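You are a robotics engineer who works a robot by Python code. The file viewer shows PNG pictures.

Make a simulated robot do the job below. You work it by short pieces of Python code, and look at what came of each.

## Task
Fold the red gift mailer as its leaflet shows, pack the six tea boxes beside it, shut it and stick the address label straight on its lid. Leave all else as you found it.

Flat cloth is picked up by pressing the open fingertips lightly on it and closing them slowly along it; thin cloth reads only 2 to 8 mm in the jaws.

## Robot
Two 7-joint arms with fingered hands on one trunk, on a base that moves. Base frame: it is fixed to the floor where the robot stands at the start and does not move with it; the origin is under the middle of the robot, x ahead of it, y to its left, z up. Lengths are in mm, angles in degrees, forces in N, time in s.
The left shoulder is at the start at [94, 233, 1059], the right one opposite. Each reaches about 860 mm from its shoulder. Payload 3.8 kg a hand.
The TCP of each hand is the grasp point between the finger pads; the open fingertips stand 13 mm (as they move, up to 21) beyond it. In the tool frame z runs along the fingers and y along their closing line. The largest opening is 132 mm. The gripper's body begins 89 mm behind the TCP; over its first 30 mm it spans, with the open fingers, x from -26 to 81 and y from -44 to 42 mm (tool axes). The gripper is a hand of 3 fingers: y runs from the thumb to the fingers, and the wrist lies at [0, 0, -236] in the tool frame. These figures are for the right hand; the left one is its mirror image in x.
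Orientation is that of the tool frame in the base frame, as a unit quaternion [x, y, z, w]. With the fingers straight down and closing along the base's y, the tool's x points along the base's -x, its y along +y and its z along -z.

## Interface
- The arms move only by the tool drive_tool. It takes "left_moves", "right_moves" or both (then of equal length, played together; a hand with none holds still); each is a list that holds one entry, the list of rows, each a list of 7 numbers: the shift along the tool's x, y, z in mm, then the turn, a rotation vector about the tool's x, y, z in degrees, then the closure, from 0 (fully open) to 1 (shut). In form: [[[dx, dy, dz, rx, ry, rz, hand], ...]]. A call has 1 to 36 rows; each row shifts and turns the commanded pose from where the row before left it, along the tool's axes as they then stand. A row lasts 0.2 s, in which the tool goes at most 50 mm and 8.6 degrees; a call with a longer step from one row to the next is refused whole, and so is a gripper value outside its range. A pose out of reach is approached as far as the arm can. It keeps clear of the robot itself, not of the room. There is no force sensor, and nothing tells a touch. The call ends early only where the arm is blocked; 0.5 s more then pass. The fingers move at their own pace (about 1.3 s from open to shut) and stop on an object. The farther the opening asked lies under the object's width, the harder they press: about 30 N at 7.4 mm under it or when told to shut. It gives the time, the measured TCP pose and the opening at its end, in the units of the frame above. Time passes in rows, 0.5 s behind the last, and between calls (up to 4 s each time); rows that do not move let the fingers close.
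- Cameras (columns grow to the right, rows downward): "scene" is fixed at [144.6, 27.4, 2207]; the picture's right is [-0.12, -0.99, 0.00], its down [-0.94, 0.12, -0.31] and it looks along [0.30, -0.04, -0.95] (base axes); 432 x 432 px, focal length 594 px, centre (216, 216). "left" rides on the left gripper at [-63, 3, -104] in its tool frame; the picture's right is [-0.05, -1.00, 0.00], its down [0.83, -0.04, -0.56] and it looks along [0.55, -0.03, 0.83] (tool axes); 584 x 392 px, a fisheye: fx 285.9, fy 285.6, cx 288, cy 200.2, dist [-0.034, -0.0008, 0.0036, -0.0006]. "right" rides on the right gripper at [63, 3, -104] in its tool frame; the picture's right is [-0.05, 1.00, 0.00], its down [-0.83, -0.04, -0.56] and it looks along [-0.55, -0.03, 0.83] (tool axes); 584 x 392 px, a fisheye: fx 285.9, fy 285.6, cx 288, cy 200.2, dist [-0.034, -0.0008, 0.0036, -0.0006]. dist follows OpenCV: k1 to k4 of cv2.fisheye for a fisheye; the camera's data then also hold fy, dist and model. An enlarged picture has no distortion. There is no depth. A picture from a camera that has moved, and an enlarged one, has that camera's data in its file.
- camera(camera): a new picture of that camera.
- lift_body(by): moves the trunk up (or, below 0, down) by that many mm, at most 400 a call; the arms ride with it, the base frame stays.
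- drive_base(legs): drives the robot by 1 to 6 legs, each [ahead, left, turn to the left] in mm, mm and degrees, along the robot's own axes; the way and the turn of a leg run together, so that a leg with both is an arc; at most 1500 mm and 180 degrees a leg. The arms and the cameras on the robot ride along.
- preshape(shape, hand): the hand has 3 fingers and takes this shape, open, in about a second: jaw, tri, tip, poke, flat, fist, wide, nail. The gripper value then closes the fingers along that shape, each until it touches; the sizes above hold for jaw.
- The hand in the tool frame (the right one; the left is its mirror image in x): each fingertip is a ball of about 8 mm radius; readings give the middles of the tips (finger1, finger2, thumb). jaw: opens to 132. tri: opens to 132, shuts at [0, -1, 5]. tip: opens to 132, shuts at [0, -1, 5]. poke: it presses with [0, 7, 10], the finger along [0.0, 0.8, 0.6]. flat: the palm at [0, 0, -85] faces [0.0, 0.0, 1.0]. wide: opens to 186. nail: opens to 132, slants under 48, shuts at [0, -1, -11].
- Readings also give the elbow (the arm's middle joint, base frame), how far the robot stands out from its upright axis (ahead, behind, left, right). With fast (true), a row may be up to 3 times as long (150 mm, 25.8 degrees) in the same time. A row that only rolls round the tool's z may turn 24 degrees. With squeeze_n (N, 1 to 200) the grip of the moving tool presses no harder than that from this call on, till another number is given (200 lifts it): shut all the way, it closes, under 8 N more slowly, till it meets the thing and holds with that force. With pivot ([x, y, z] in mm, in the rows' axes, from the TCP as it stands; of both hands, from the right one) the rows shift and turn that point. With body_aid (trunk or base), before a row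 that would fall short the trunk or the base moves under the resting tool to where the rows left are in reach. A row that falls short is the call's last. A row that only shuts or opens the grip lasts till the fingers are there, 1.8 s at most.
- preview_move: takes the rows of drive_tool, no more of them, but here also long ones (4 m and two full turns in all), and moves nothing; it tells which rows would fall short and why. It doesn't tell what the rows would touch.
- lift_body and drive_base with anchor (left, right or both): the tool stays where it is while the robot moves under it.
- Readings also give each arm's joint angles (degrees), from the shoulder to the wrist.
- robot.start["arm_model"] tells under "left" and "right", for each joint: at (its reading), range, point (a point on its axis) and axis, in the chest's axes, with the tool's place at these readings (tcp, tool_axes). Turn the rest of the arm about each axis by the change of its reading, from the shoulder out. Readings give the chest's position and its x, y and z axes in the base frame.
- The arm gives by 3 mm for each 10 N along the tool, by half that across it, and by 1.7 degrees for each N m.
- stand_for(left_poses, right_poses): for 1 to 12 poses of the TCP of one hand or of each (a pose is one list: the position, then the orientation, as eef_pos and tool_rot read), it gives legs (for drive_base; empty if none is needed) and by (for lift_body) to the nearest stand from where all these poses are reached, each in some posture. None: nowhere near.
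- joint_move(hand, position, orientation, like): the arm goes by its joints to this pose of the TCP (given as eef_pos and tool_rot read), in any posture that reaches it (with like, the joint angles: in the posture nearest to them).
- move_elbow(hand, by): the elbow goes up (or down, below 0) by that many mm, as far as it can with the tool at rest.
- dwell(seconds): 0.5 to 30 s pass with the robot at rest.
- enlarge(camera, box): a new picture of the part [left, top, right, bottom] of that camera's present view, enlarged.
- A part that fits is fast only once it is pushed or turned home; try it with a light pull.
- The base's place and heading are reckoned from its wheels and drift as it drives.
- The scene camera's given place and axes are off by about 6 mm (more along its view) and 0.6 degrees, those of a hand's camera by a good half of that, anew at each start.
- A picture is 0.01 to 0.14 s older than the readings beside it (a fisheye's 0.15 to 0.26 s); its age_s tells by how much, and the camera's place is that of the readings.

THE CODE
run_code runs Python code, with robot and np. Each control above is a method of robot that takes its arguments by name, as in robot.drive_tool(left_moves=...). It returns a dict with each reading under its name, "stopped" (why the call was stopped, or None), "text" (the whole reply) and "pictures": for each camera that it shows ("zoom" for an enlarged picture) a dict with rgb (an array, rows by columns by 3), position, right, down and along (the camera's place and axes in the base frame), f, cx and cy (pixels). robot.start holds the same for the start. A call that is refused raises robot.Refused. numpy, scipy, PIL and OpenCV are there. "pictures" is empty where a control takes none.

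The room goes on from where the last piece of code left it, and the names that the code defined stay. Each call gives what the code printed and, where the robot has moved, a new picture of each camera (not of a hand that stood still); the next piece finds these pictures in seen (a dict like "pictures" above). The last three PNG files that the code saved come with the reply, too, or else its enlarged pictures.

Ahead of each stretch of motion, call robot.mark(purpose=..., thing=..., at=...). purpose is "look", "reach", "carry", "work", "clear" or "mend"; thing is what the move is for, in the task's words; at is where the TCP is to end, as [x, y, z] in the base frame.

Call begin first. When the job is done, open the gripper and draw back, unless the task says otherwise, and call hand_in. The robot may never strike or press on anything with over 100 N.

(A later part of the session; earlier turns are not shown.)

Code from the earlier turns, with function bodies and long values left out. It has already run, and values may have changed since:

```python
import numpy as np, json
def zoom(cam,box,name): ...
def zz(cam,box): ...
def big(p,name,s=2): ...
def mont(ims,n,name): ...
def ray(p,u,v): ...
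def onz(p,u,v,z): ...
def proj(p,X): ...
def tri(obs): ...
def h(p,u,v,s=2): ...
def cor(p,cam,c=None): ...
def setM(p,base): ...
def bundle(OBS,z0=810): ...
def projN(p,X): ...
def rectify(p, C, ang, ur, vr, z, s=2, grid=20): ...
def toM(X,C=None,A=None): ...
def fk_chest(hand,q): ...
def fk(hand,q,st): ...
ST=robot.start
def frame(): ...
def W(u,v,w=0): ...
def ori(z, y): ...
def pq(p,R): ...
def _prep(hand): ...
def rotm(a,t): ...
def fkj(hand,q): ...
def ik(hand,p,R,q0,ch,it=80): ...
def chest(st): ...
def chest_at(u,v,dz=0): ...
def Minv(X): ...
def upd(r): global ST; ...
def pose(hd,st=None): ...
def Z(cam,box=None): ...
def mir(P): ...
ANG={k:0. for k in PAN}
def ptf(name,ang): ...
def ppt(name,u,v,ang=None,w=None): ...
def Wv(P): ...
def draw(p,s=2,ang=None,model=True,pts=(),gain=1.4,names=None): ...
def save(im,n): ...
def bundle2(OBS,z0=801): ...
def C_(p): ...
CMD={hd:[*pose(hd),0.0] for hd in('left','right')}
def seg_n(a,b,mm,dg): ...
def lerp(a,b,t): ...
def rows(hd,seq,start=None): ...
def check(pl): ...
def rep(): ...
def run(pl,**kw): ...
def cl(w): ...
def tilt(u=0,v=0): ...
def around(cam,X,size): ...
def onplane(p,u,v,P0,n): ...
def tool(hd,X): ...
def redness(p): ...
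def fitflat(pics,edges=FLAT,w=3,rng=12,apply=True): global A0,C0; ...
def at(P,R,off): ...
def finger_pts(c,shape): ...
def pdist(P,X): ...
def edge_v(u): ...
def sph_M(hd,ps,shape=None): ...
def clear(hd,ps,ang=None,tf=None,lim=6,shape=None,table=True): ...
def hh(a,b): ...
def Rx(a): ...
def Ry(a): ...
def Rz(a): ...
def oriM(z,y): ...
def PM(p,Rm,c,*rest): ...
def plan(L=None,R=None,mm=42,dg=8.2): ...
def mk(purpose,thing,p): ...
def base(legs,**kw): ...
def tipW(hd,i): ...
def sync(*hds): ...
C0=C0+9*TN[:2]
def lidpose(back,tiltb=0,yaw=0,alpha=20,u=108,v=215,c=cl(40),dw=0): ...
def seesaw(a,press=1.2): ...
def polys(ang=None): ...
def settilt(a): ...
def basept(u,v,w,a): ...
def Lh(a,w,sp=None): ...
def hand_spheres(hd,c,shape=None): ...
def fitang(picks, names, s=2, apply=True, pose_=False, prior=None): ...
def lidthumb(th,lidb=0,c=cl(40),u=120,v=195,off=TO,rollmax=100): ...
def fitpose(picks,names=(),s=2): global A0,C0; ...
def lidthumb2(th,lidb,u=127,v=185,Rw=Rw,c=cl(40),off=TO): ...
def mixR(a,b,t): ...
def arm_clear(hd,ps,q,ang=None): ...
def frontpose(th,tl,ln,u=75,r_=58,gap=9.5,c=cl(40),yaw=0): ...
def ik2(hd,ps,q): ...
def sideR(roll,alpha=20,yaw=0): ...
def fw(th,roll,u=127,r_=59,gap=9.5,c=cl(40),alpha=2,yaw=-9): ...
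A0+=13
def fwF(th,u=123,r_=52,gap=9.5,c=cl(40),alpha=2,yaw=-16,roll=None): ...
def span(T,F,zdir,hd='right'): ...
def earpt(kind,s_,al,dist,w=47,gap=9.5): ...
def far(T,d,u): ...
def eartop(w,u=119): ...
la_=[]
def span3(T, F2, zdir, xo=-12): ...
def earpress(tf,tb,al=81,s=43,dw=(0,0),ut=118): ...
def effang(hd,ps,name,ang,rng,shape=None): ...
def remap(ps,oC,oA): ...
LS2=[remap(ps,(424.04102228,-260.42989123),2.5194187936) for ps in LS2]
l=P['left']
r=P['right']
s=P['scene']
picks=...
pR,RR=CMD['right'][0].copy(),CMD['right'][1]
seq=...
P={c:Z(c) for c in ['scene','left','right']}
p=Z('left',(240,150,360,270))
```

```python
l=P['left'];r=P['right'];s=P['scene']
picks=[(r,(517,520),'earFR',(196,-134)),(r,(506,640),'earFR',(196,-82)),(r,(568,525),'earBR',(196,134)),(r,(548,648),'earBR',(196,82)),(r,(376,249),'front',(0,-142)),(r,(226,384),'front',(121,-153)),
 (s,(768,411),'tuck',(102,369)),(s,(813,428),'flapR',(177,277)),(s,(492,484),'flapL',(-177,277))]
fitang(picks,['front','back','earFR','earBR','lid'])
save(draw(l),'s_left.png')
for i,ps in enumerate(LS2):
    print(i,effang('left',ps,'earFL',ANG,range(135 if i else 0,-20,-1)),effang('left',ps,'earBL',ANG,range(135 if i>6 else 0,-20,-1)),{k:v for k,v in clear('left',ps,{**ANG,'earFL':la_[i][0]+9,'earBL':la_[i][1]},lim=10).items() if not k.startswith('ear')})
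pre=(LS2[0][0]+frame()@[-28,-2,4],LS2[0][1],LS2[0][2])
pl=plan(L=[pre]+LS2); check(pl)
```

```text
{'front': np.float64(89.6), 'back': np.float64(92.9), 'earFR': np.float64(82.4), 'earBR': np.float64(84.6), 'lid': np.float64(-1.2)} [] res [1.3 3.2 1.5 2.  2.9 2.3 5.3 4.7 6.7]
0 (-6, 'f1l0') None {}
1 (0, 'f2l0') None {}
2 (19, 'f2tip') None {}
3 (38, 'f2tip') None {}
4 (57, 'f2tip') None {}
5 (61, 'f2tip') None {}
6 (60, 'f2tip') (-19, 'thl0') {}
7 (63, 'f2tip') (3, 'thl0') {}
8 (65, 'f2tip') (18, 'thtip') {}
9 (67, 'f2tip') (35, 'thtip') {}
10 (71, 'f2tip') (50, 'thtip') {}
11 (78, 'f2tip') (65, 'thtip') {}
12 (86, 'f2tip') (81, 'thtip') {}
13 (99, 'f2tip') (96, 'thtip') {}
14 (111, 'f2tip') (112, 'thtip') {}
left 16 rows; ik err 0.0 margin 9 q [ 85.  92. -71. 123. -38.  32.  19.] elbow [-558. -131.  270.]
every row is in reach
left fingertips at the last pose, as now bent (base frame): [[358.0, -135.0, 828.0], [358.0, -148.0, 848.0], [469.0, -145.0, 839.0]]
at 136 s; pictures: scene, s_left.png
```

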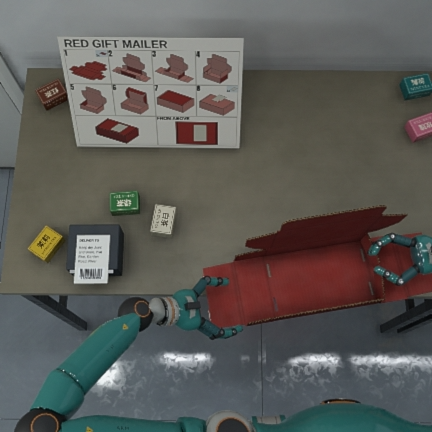

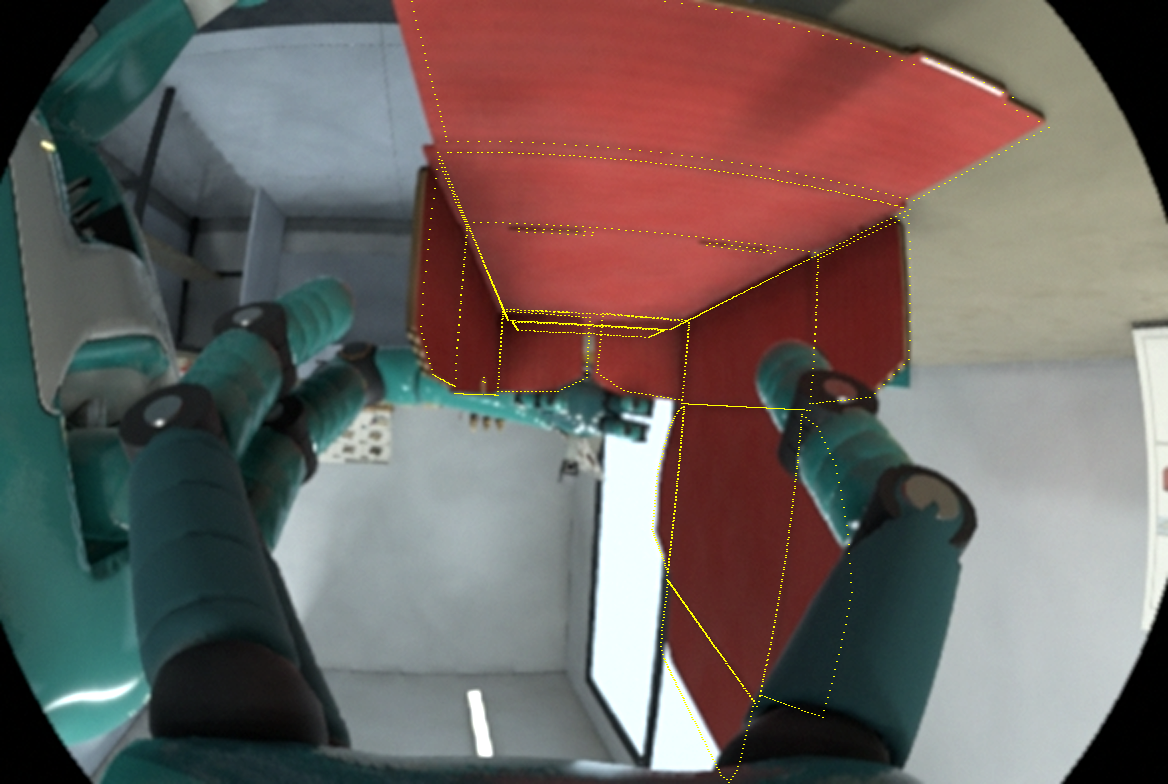

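```python
sh=frame()@np.array([0,-1.5,0])
seq=[(x[0]+sh,x[1],x[2]) for x in [pre]+LS2]
print([min([v for k,v in clear('left',x,{**ANG,'earFL':70},lim=30).items() if k.startswith('earBL')]+[99]) for x in seq[:9]])
mk('work','mailer left ears',seq[-1][0])
run(plan(L=seq))
ANG.update(earFL=111,earBL=111,back=91,lid=1)
P={c:Z(c) for c in ['scene','left','right']}
for c in P: save(draw(P[c]),'s_'+c+'.png')
```

```text
[99, 99, 99, 7.9, 11.6, 22.4, 20.0, 18.4, -5.3]
t 139.9
left M [-121.8   -3.1   41.8] err [ 0.4 -1.4 -0.5] rot [-0.2  0.1  0. ] w 105.4 q [ 96.  93. -85. 123. -32.  29.  12.]
   tips [[-129.1, -61.2, 28.8], [-116.0, -64.7, 48.8], [-112.3, 50.3, 39.5]] tool [[-12.0, 58.5, 5.8], [12.1, 60.8, 6.1], [0.6, -54.0, 4.7]]
right M [116.4   2.1  84.1] err [0.2 1.2 4. ] rot [ 0.2  0.1 -0.1] w 56.7 q [ 53.  52. -17.  90. 142. -75.  -1.]
   tips [[111.0, 38.1, 102.2], [111.5, 42.0, 78.6], [112.4, -32.9, 78.1]] tool [[11.6, 38.6, 5.5], [-12.3, 38.4, 5.0], [0.1, -35.5, 3.9]]
at 141 s; pictures: scene, right, left, s_scene.png, s_left.png, s_right.png
```

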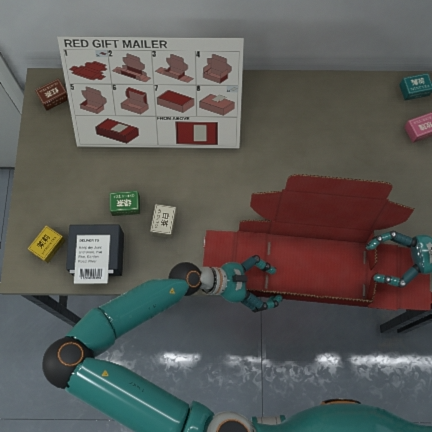

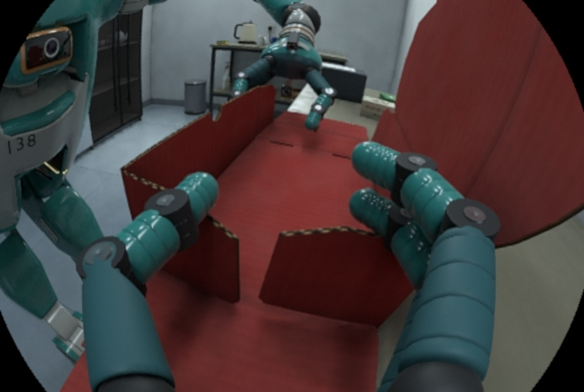

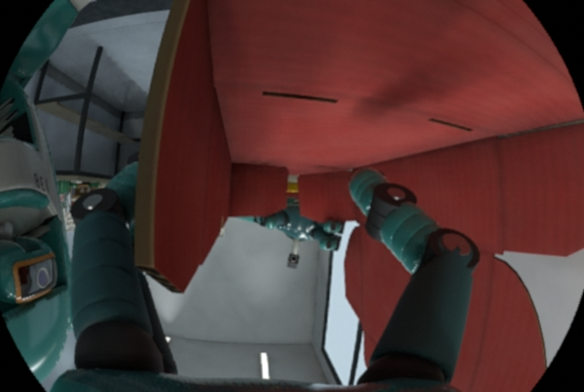

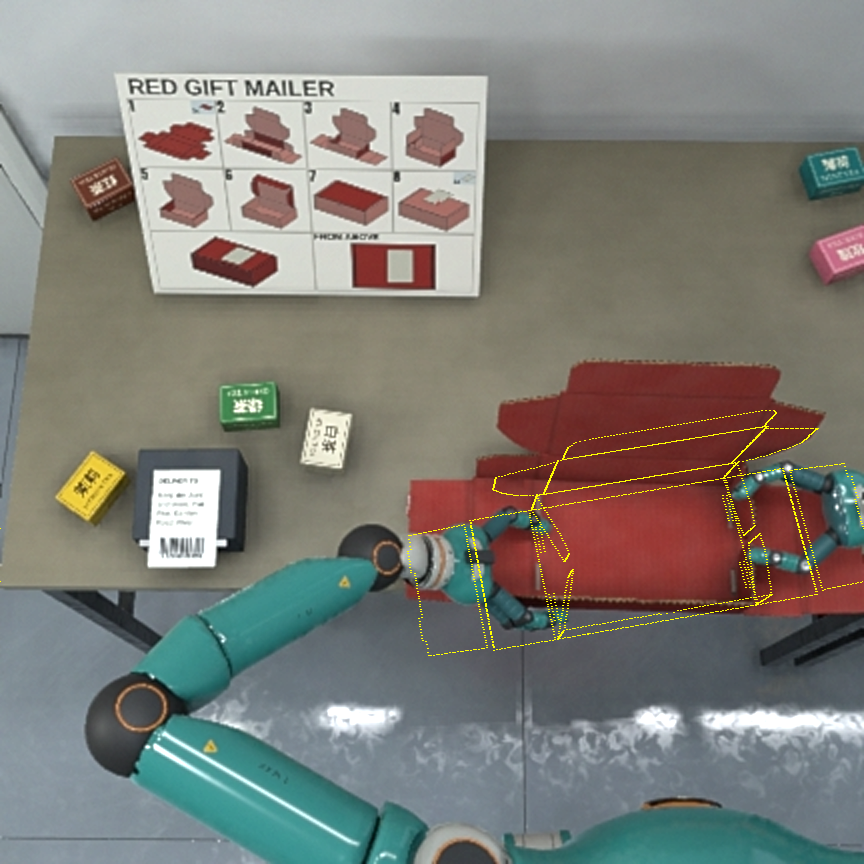

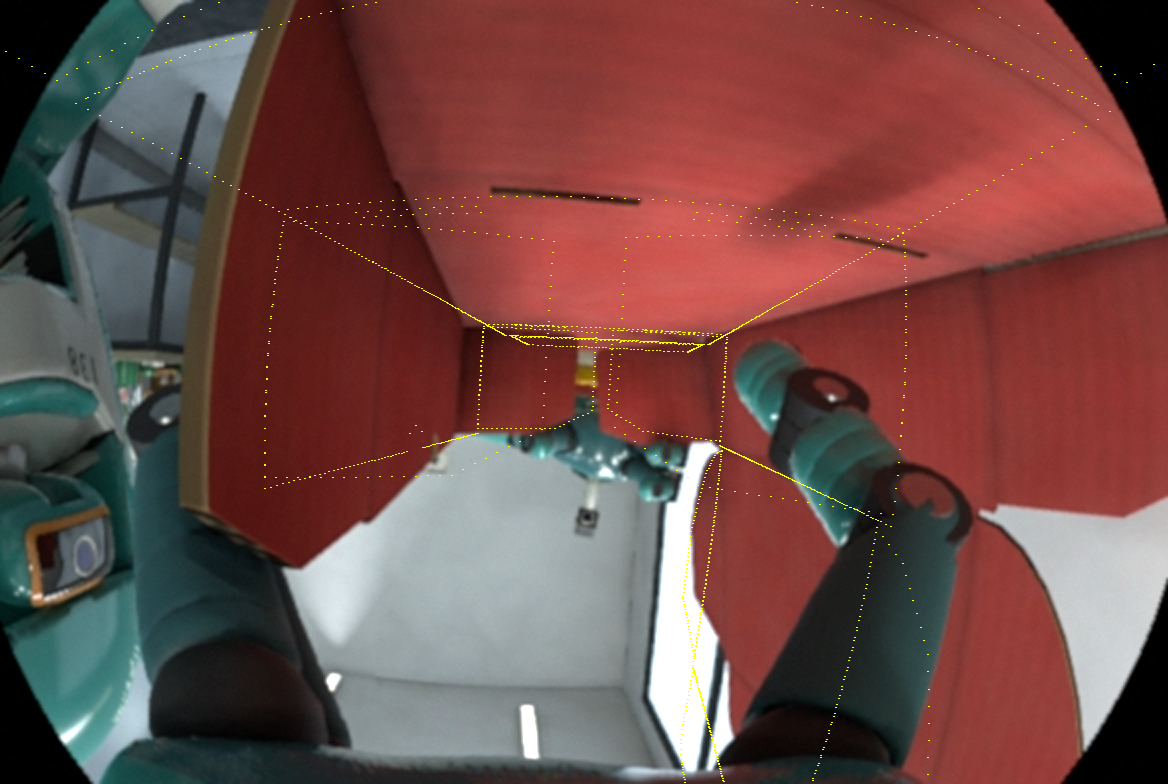

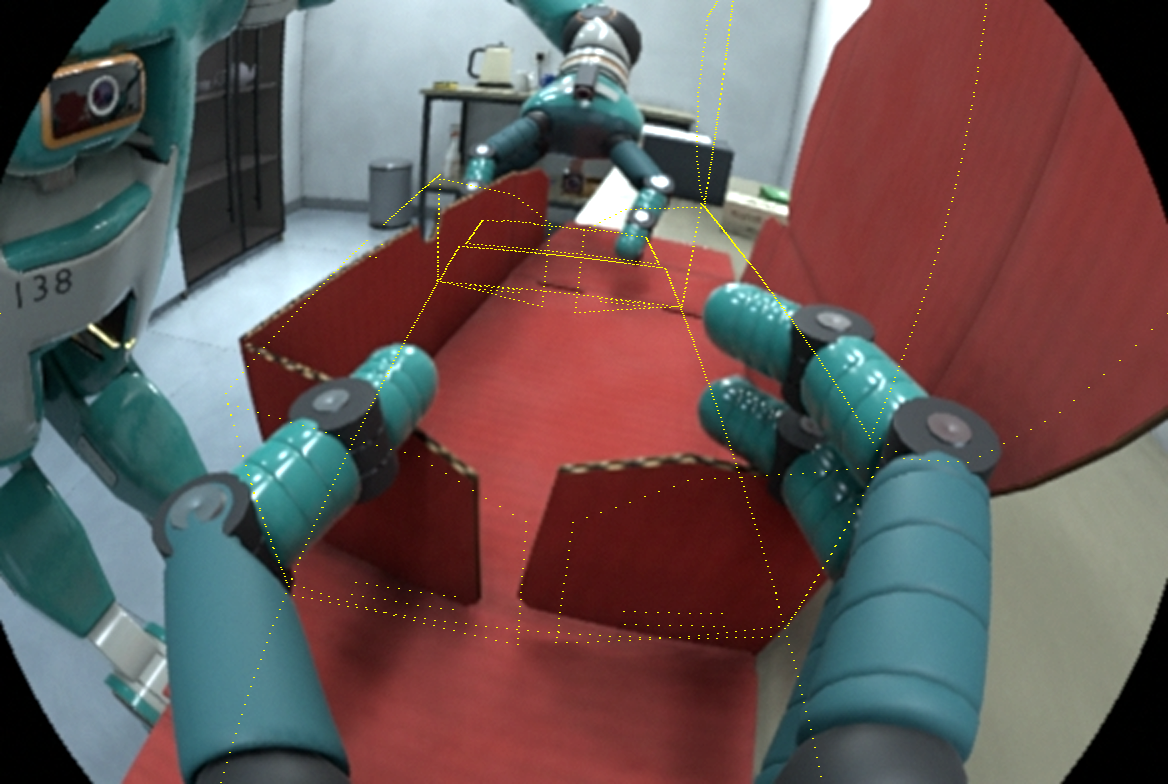

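```python
l=P['left'];r=P['right'];s=P['scene']
C0=W(0,18)[:2]; A0=A0-12; ANG.update(earFL=0,earBL=0,front=85,back=78,earFR=95,earBR=88)
picks=[(l,(492,190),'base',(-117.5,-58)),(l,(640,203),'base',(-117.5,-26)),(l,(836,236),'base',(-117.5,26)),(l,(927,255),'base',(-117.5,58)),(l,(196,510),'earFL',(-196,-134)),(l,(302,567),'earFL',(-172,-147)),(l,(1125,516),'earBL',(-172,147)),
 (r,(476,478),'earFR',(196,-134)),(r,(479,602),'earFR',(196,-82)),(r,(561,469),'earBR',(196,134)),(r,(520,600),'earBR',(196,82)),(r,(428,240),'front',(0,-142)),(r,(244,340),'front',(121,-153)),(r,(755,654),'sideR',(124,80)),(r,(730,254),'innerL',(-275,73.5)),
 (s,(412,481),'innerL',(-275,73.5)),(s,(574,364),'tuck',(-102,369)),(s,(778,370),'tuck',(102,369)),(s,(825,413),'flapR',(177,277)),(s,(499,404),'flapL',(-177,277))]
fitpose(picks,['front','back','earFL','earBL','earFR','earBR','lid']);fitpose(picks,['front','back','earFL','earBL','earFR','earBR','lid'])
rep()
for c in P: save(draw(P[c]),'s_'+c+'.png')
```

```text
{'front': np.float64(89.5), 'back': np.float64(81.8), 'earFL': np.float64(2.1), 'earBL': np.float64(4.7), 'earFR': np.float64(84.4), 'earBR': np.float64(83.6), 'lid': np.float64(-0.2)} [-5.  -4.5  0.1] res [2.  1.8 2.  1.1 0.8 0.9 0.5 1.2 1.5 1.2 0.3 1.7 0.5 1.2 6.5 3.  4.1 0.3
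 4.7 1.8]
C0 [ 435.2 -254.4] A0 -8.83 edge [-63.1 -56.2 -49.2]
{'front': np.float64(89.5), 'back': np.float64(81.7), 'earFL': np.float64(2.1), 'earBL': np.float64(4.8), 'earFR': np.float64(84.4), 'earBR': np.float64(83.6), 'lid': np.float64(-0.1)} [-0. -0. -0.] res [2.  1.8 2.  1.1 0.8 0.9 0.5 1.2 1.5 1.2 0.3 1.6 0.5 1.2 6.5 3.  4.1 0.3
 4.7 1.8]
C0 [ 435.2 -254.4] A0 -8.83 edge [-63.1 -56.2 -49.2]
left M [-109.8  -41.2   41.8] err [ 0.7 -1.3 -0.5] rot [-0.2  0.   0. ] w 105.4 q [ 96.  93. -85. 123. -32.  29.  12.]
   tips [[-105.0, -99.6, 28.8], [-91.4, -100.3, 48.8], [-111.5, 12.9, 39.5]] tool [[-12.0, 58.5, 5.8], [12.1, 60.8, 6.1], [0.6, -54.0, 4.7]]
right M [122.3  12.8  84.1] err [-0.   1.3  4. ] rot [ 0.2  0.1 -0.1] w 56.7 q [ 53.  52. -17.  90. 142. -75.  -1.]
   tips [[109.6, 47.0, 102.2], [109.3, 50.9, 78.6], [125.6, -22.3, 78.1]] tool [[11.6, 38.6, 5.5], [-12.3, 38.4, 5.0], [0.1, -35.5, 3.9]]
at 141 s; pictures: s_scene.png, s_left.png, s_right.png
```

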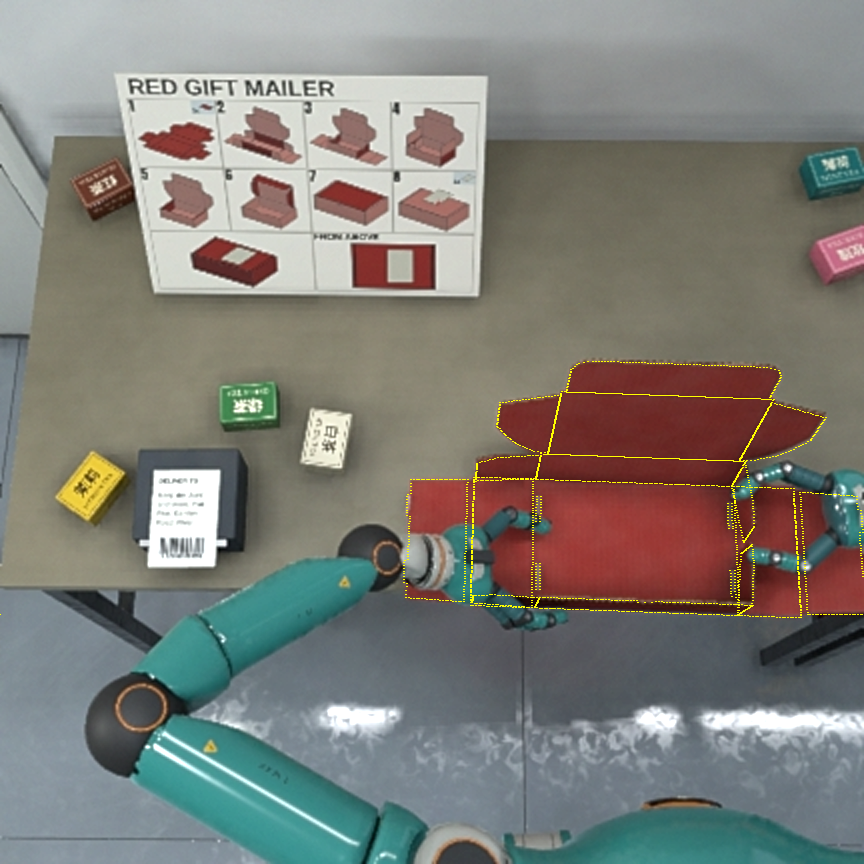

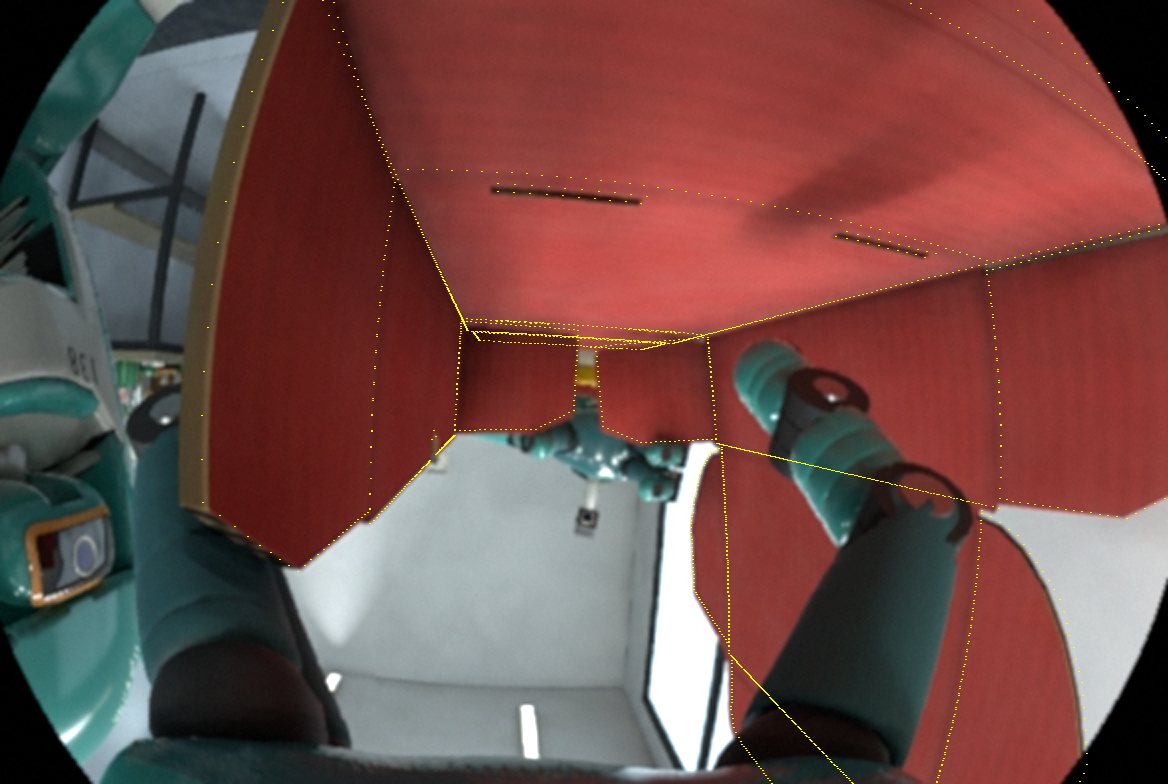

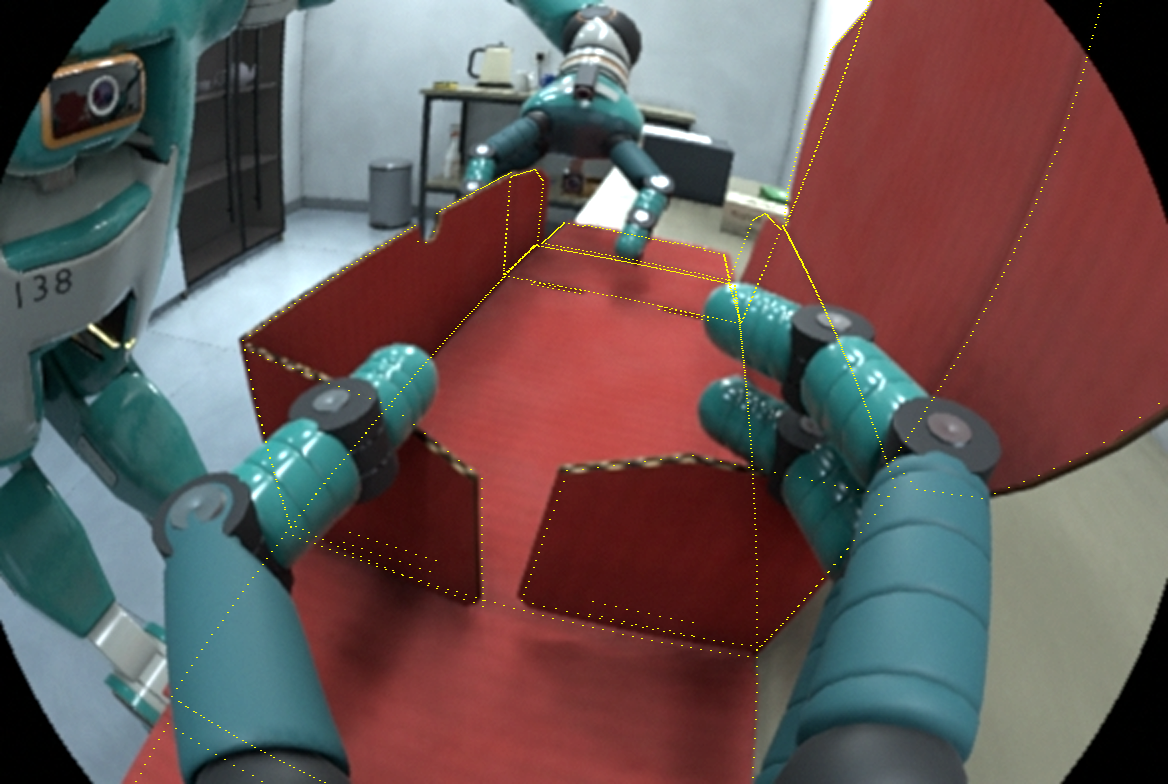

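```python
zL=np.array([np.cos(np.radians(33)),0,-np.sin(np.radians(33))]); RL=ori(zL,[0,-1,0])
pL=Minv(CMD['left'][0]); print(pL)
Lw=[(W(*(pL+[-8,-4,8])),CMD['left'][1],cl(122)),(W(-150,-46,62),mixR(CMD['left'][1],RL,0.4),0.0),(W(-190,-44,62),mixR(CMD['left'][1],RL,0.8),0.0),(W(-222,-25,52),RL,0.0),(W(-222,1,46),RL,0.0)]
pl=plan(L=Lw)
for a in pl['left']: print(Minv(a[0]).round(0),clear('left',a,lim=10))
check(pl)
pR,RR=CMD['right'][0].copy(),CMD['right'][1]
seqR=[(pR+[0,0,12],RR,cl(66)),earpress(79,76,al=83,s=40,dw=(5,5),ut=112),earpress(79,76,al=83,s=40,dw=(4,4),ut=112),earpress(79,76,al=83,s=40,dw=(-3.5,-3.5),ut=112),earpress(80,77,al=83,s=40,dw=(-5,-5),ut=112)]
for k in np.linspace(0,1,5)[1:]:
    seqR.append(earpress(80+(88-80)*k,77+(86.5-77)*k,al=84,s=40,dw=(-5,-5),ut=112))
pl=plan(R=seqR)
for a in pl['right']: print(Minv(a[0]).round(0),round(132*(1-a[2])),clear('right',a,{**ANG,'front':80,'back':77},lim=2))
check(pl)
```

```text
[-110.49100681  -39.86442688   42.29512197]
[-118.  -44.   50.] {'earFL/f1l2': 5.2}
[-150.  -46.   62.] {}
[-190.  -44.   62.] {}
[-222.  -25.   52.] {}
[-222.    1.   46.] {'earFL/f2tip': 6.1}
left 5 rows; ik err 0.0 margin 20 q [ 88.  94. -76.  99. -22.  58.  -6.] elbow [-512. -263.  282.]
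every row is in reach
left fingertips at the last pose, as now bent (base frame): [[434.0, -28.0, 832.0], [429.0, -41.0, 851.0], [507.0, -45.0, 842.0]]
[122.  12.  92.] 66 {}
[119.   7.  94.] 80 {'earFR/thl0': 0.5}
[116.   3.  95.] 94 {}
[116.   3.  94.] 94 {}
[116.   3.  86.] 94 {'earFR/thl0': -4.4, 'earBR/f2l0': -4.0}
[116.   3.  85.] 91 {'earFR/thl0': -6.3, 'earBR/f2l0': -5.7}
[116.   2.  84.] 83 {'earFR/thl0': -7.0, 'earBR/f2l0': -6.4}
[116.   2.  82.] 75 {'earFR/thl0': -7.5, 'earBR/f2l0': -6.9}
[116.   1.  81.] 67 {'earFR/thl0': -8.0, 'earBR/f2l0': -7.8}
[116.   0.  80.] 59 {'earFR/thl0': -8.4, 'earBR/f2l0': -8.6}
right 10 rows; ik err 0.0 margin 31 q [ 41.  31.   8. 104. 114. -78.  17.] elbow [ 402. -274.  -29.]
every row is in reach
right fingertips at the last pose, as now bent (base frame): [[453.0, -371.0, 898.0], [457.0, -371.0, 875.0], [381.0, -360.0, 874.0]]
at 141 s; pictures: scene, left
```

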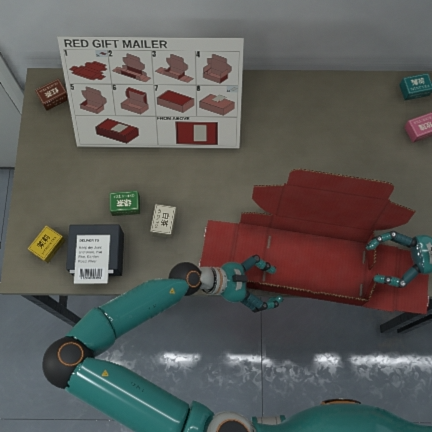

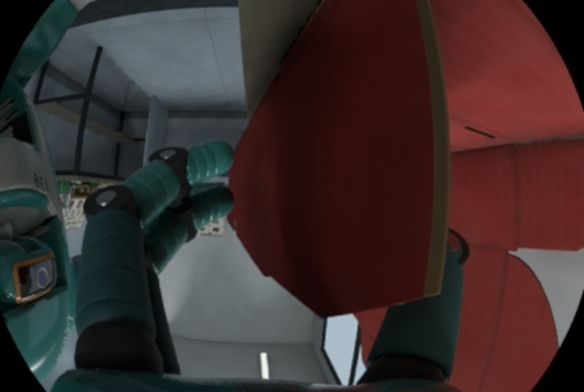

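```python
r_=robot.camera(camera='scene'); print([k for k in r_.keys()]); print(r_['text'][:1500])
P={c:Z(c) for c in ['scene','left','right']}
for c in P: save(draw(P[c],model=False),'s_'+c+'.png')
```

```text
['stopped', 'text', 'taken', 'pictures']
taken
at 141 s; pictures: s_scene.png, s_left.png, s_right.png
```

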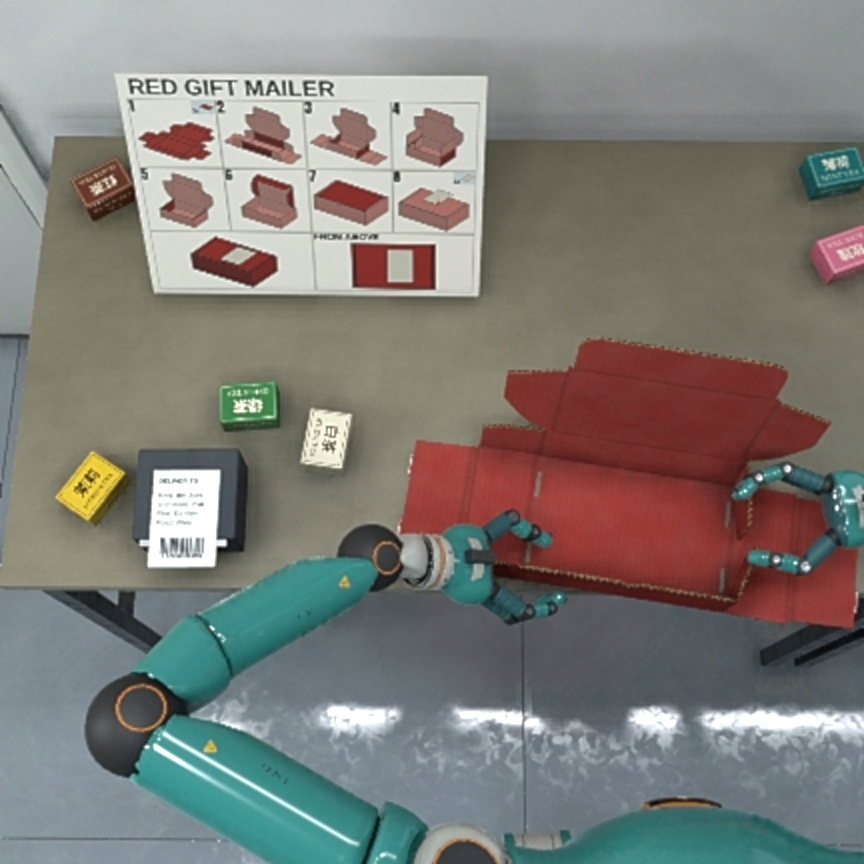

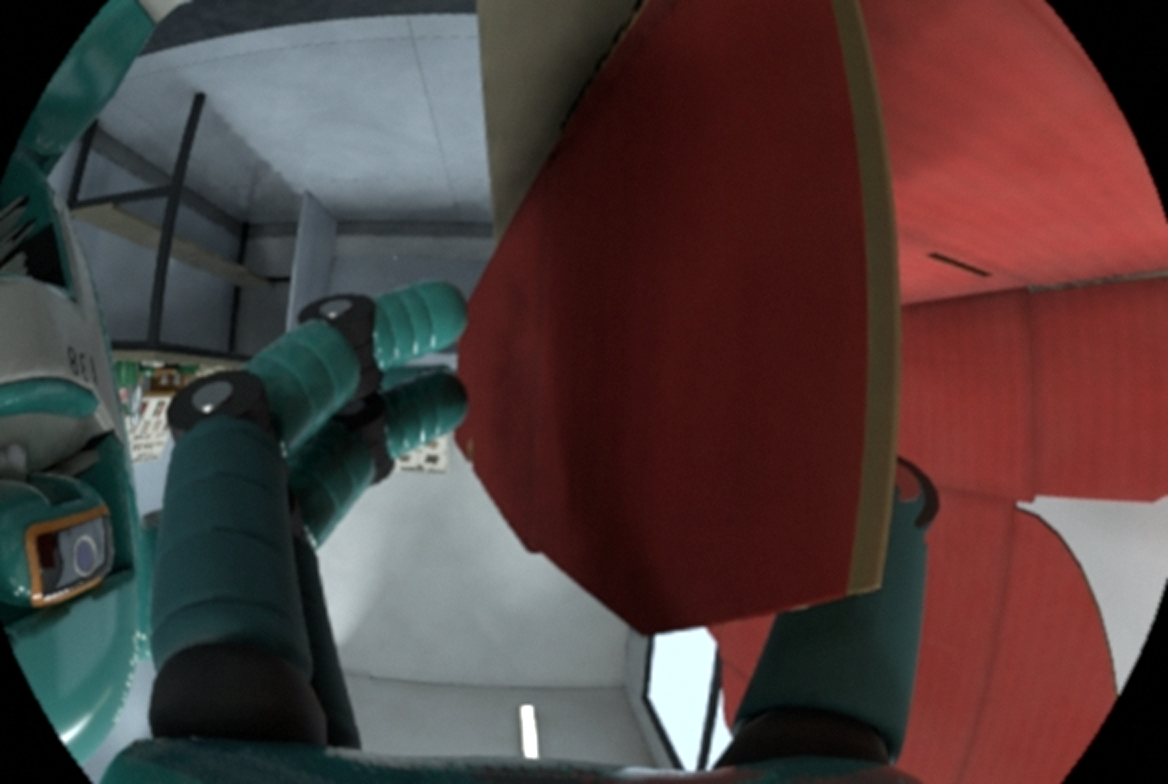

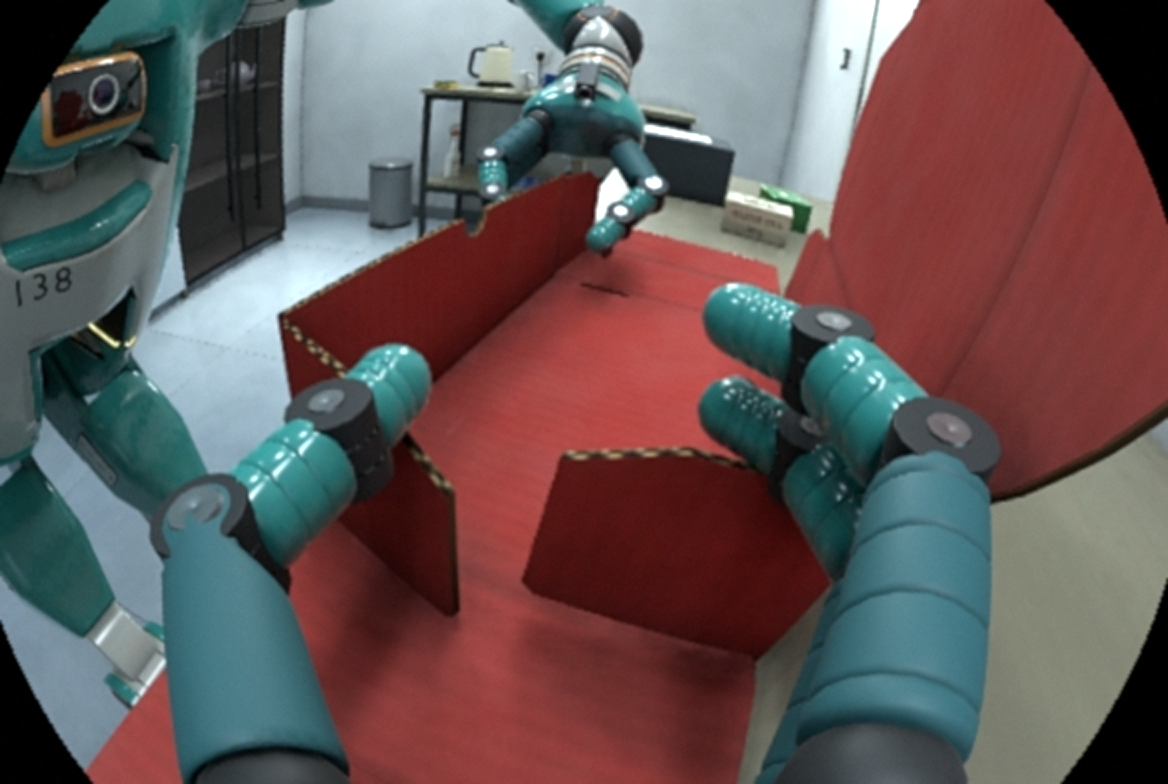

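```python
upd(robot.dwell(seconds=0.5))
P={c:Z(c) for c in ['scene','left','right']}
l=P['left'];r=P['right'];s=P['scene']
C0=W(0,15)[:2]; A0=A0-7
picks=[(l,(928,255),'base',(-117.5,26)),(l,(990,274),'base',(-117.5,58)),(l,(866,590),'earFL',(-196,-134)),(l,(648,632),'earFL',(-172,-147)),(l,(535,551),'front',(-121,-153)),(l,(1160,500),'earBL',(-172,147)),
 (r,(451,490),'earFR',(196,-134)),(r,(457,611),'earFR',(196,-82)),(r,(564,455),'earBR',(196,134)),(r,(524,582),'earBR',(196,82)),(r,(475,235),'front',(0,-142)),(r,(282,315),'front',(121,-153)),(r,(756,658),'sideR',(124,80)),(r,(777,266),'innerL',(-275,73.5)),
 (s,(417,441),'innerL',(-275,73.5)),(s,(586,341),'tuck',(-102,369)),(s,(786,370),'tuck',(102,369)),(s,(830,423),'flapR',(177,277)),(s,(506,373),'flapL',(-177,277)),(s,(854,626),'innerR',(275,-73.5))]
for _ in range(2): fitpose(picks,['front','back','earFL','earBL','earFR','earBR','lid'])
rep()
for c in P: save(draw(P[c]),'s_'+c+'.png')
print(clear('left',pose('left')+(cl(ST['left_width']),),lim=15))
```

```text
{'front': np.float64(89.3), 'back': np.float64(83.3), 'earFL': np.float64(3.2), 'earBL': np.float64(-3.2), 'earFR': np.float64(72.5), 'earBR': np.float64(84.4), 'lid': np.float64(-1.4)} [-6.5  0.5 -0. ] res [2.  1.2 0.8 0.5 2.  0.7 0.8 2.7 1.  1.6 0.9 0.6 2.3 2.1 1.6 1.1 0.6 2.1
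 1.  3.9]
C0 [ 452.3 -250.6] A0 -15.86 edge [-110.1  -73.4  -36.8]
{'front': np.float64(89.3), 'back': np.float64(83.3), 'earFL': np.float64(3.2), 'earBL': np.float64(-3.2), 'earFR': np.float64(72.5), 'earBR': np.float64(84.4), 'lid': np.float64(-1.4)} [-0. -0. -0.] res [2.  1.2 0.8 0.5 2.  0.7 0.8 2.7 1.  1.6 0.9 0.6 2.3 2.1 1.6 1.  0.6 2.1
 1.  3.9]
C0 [ 452.3 -250.6] A0 -15.86 edge [-110.1  -73.4  -36.8]
left M [-95.5 -69.8  42.3] err [ 1.  -1.4  0. ] rot [-0.2  0.1  0.3] w 59.5 q [ 96.  93. -85. 123. -32.  29.  12.]
   tips [[-89.3, -107.6, 29.3], [-74.9, -105.1, 49.5], [-101.3, -30.9, 40.2]] tool [[-12.5, 38.1, 4.8], [12.4, 39.1, 5.9], [0.2, -39.2, 4.0]]
right M [127.9  11.7  83.6] err [-0.3  0.7  3.5] rot [ 0.3  0.2 -0.3] w 58.3 q [ 52.  52. -17.  90. 142. -75.  -1.]
   tips [[111.3, 44.1, 101.7], [110.4, 48.0, 78.2], [135.6, -25.4, 77.2]] tool [[11.6, 38.6, 5.5], [-12.3, 38.4, 5.0], [0.2, -38.2, 4.6]]
{'front/f2tip': 13.8, 'earFL/palm': 11.5}
at 142 s; pictures: scene, s_scene.png, s_left.png, s_right.png
```

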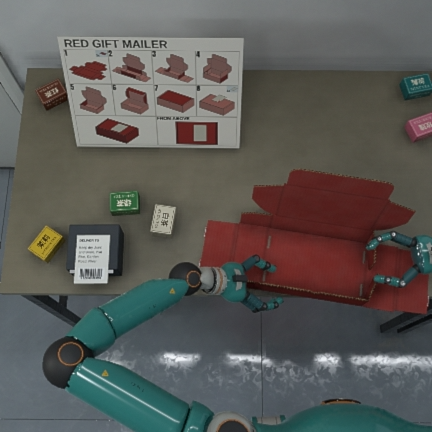

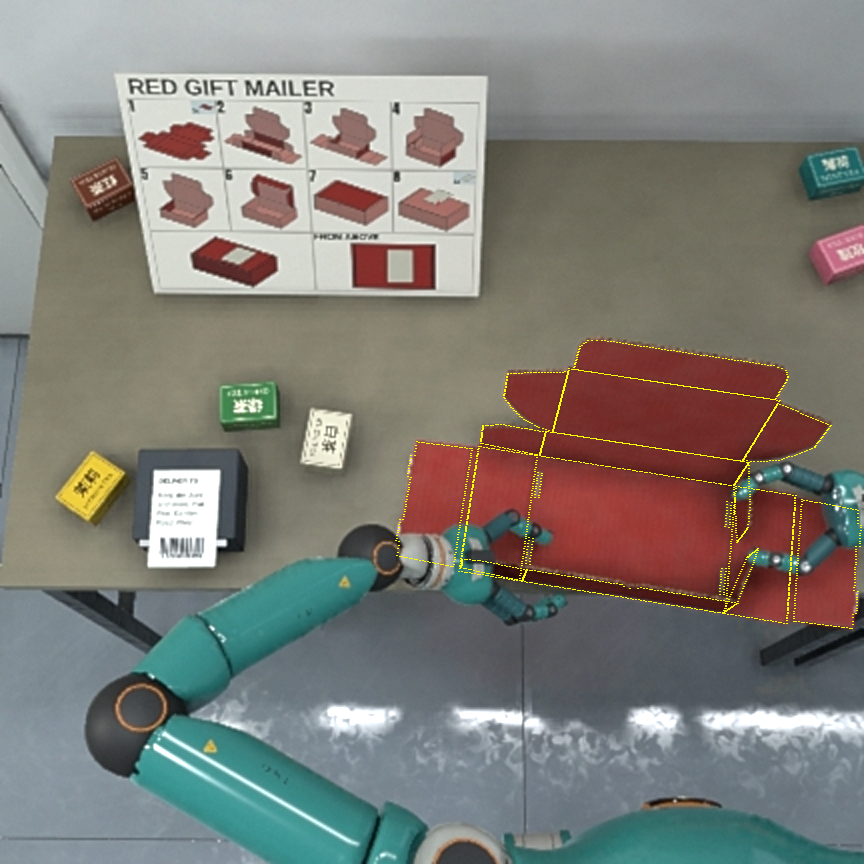

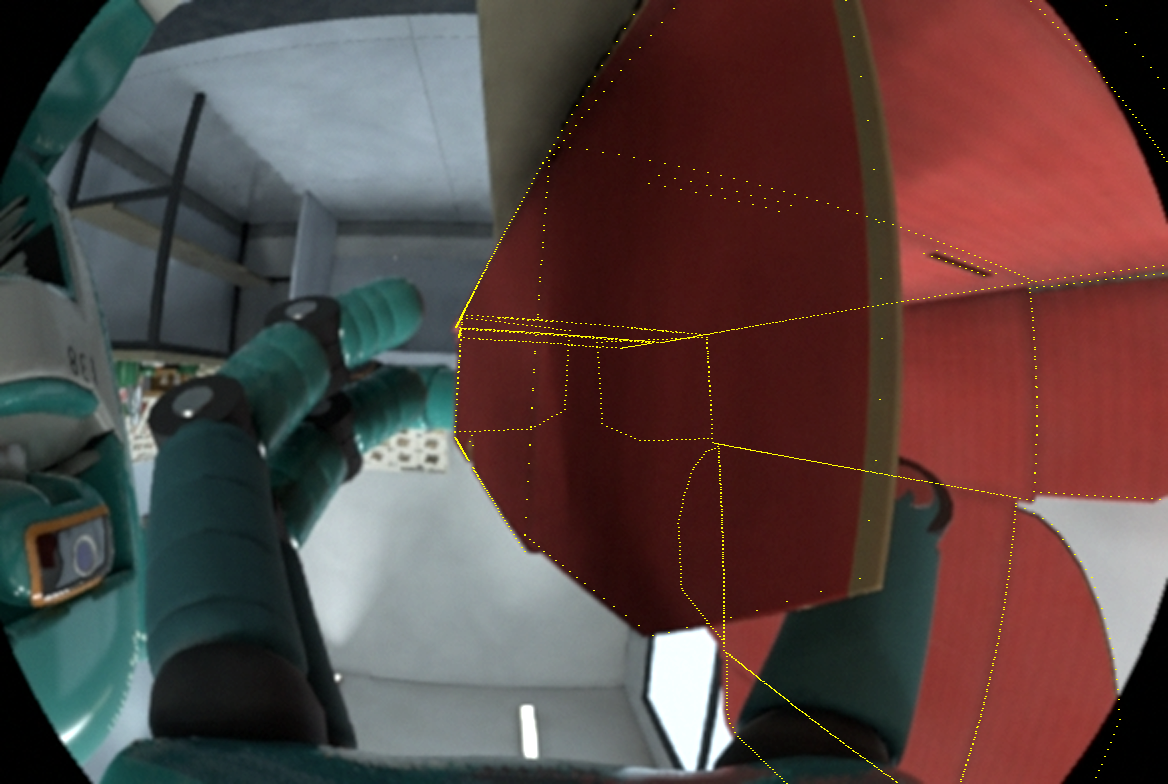

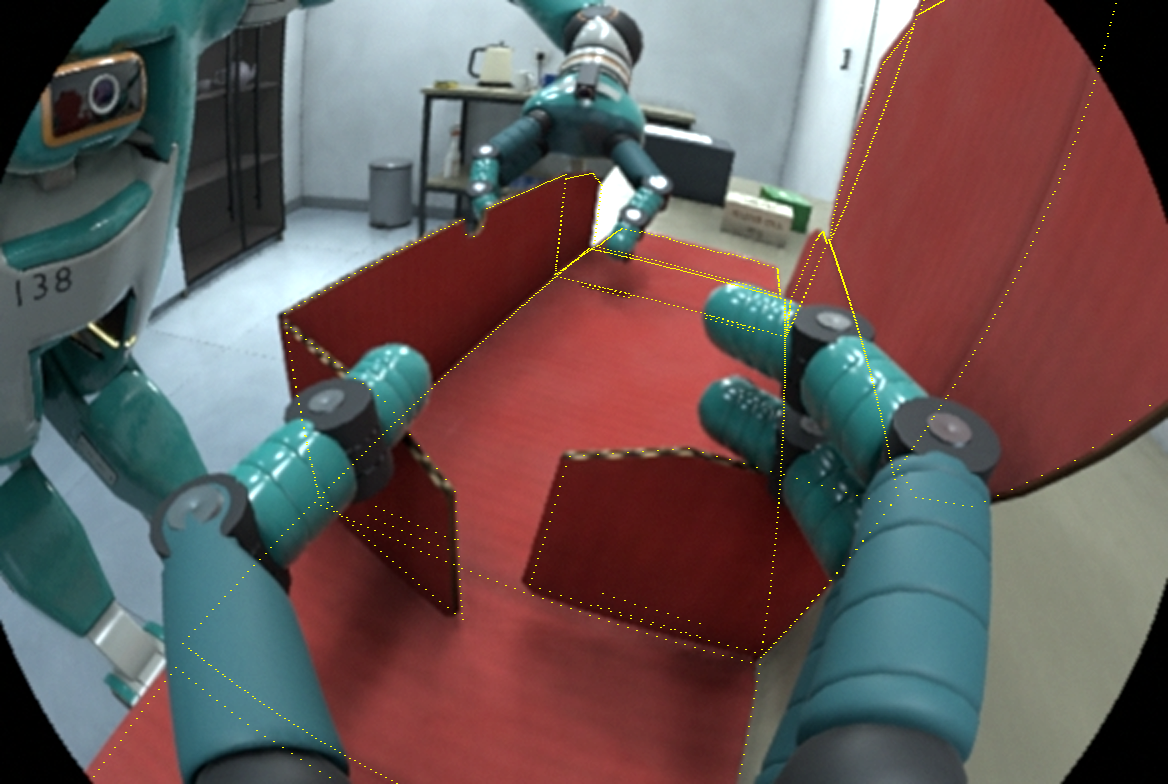

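```python
pw=Z('scene',(100,180,190,270)); save(draw(pw,s=2,model=False,gain=1.3),'z.png'); print(pw['rgb'].shape)
pr=Z('right',(345,70,425,150)); save(draw(pr,s=1.5,model=False,gain=1.2),'z2.png')
```

```text
(432, 432, 3)
at 142 s; pictures: z.png, z2.png
```

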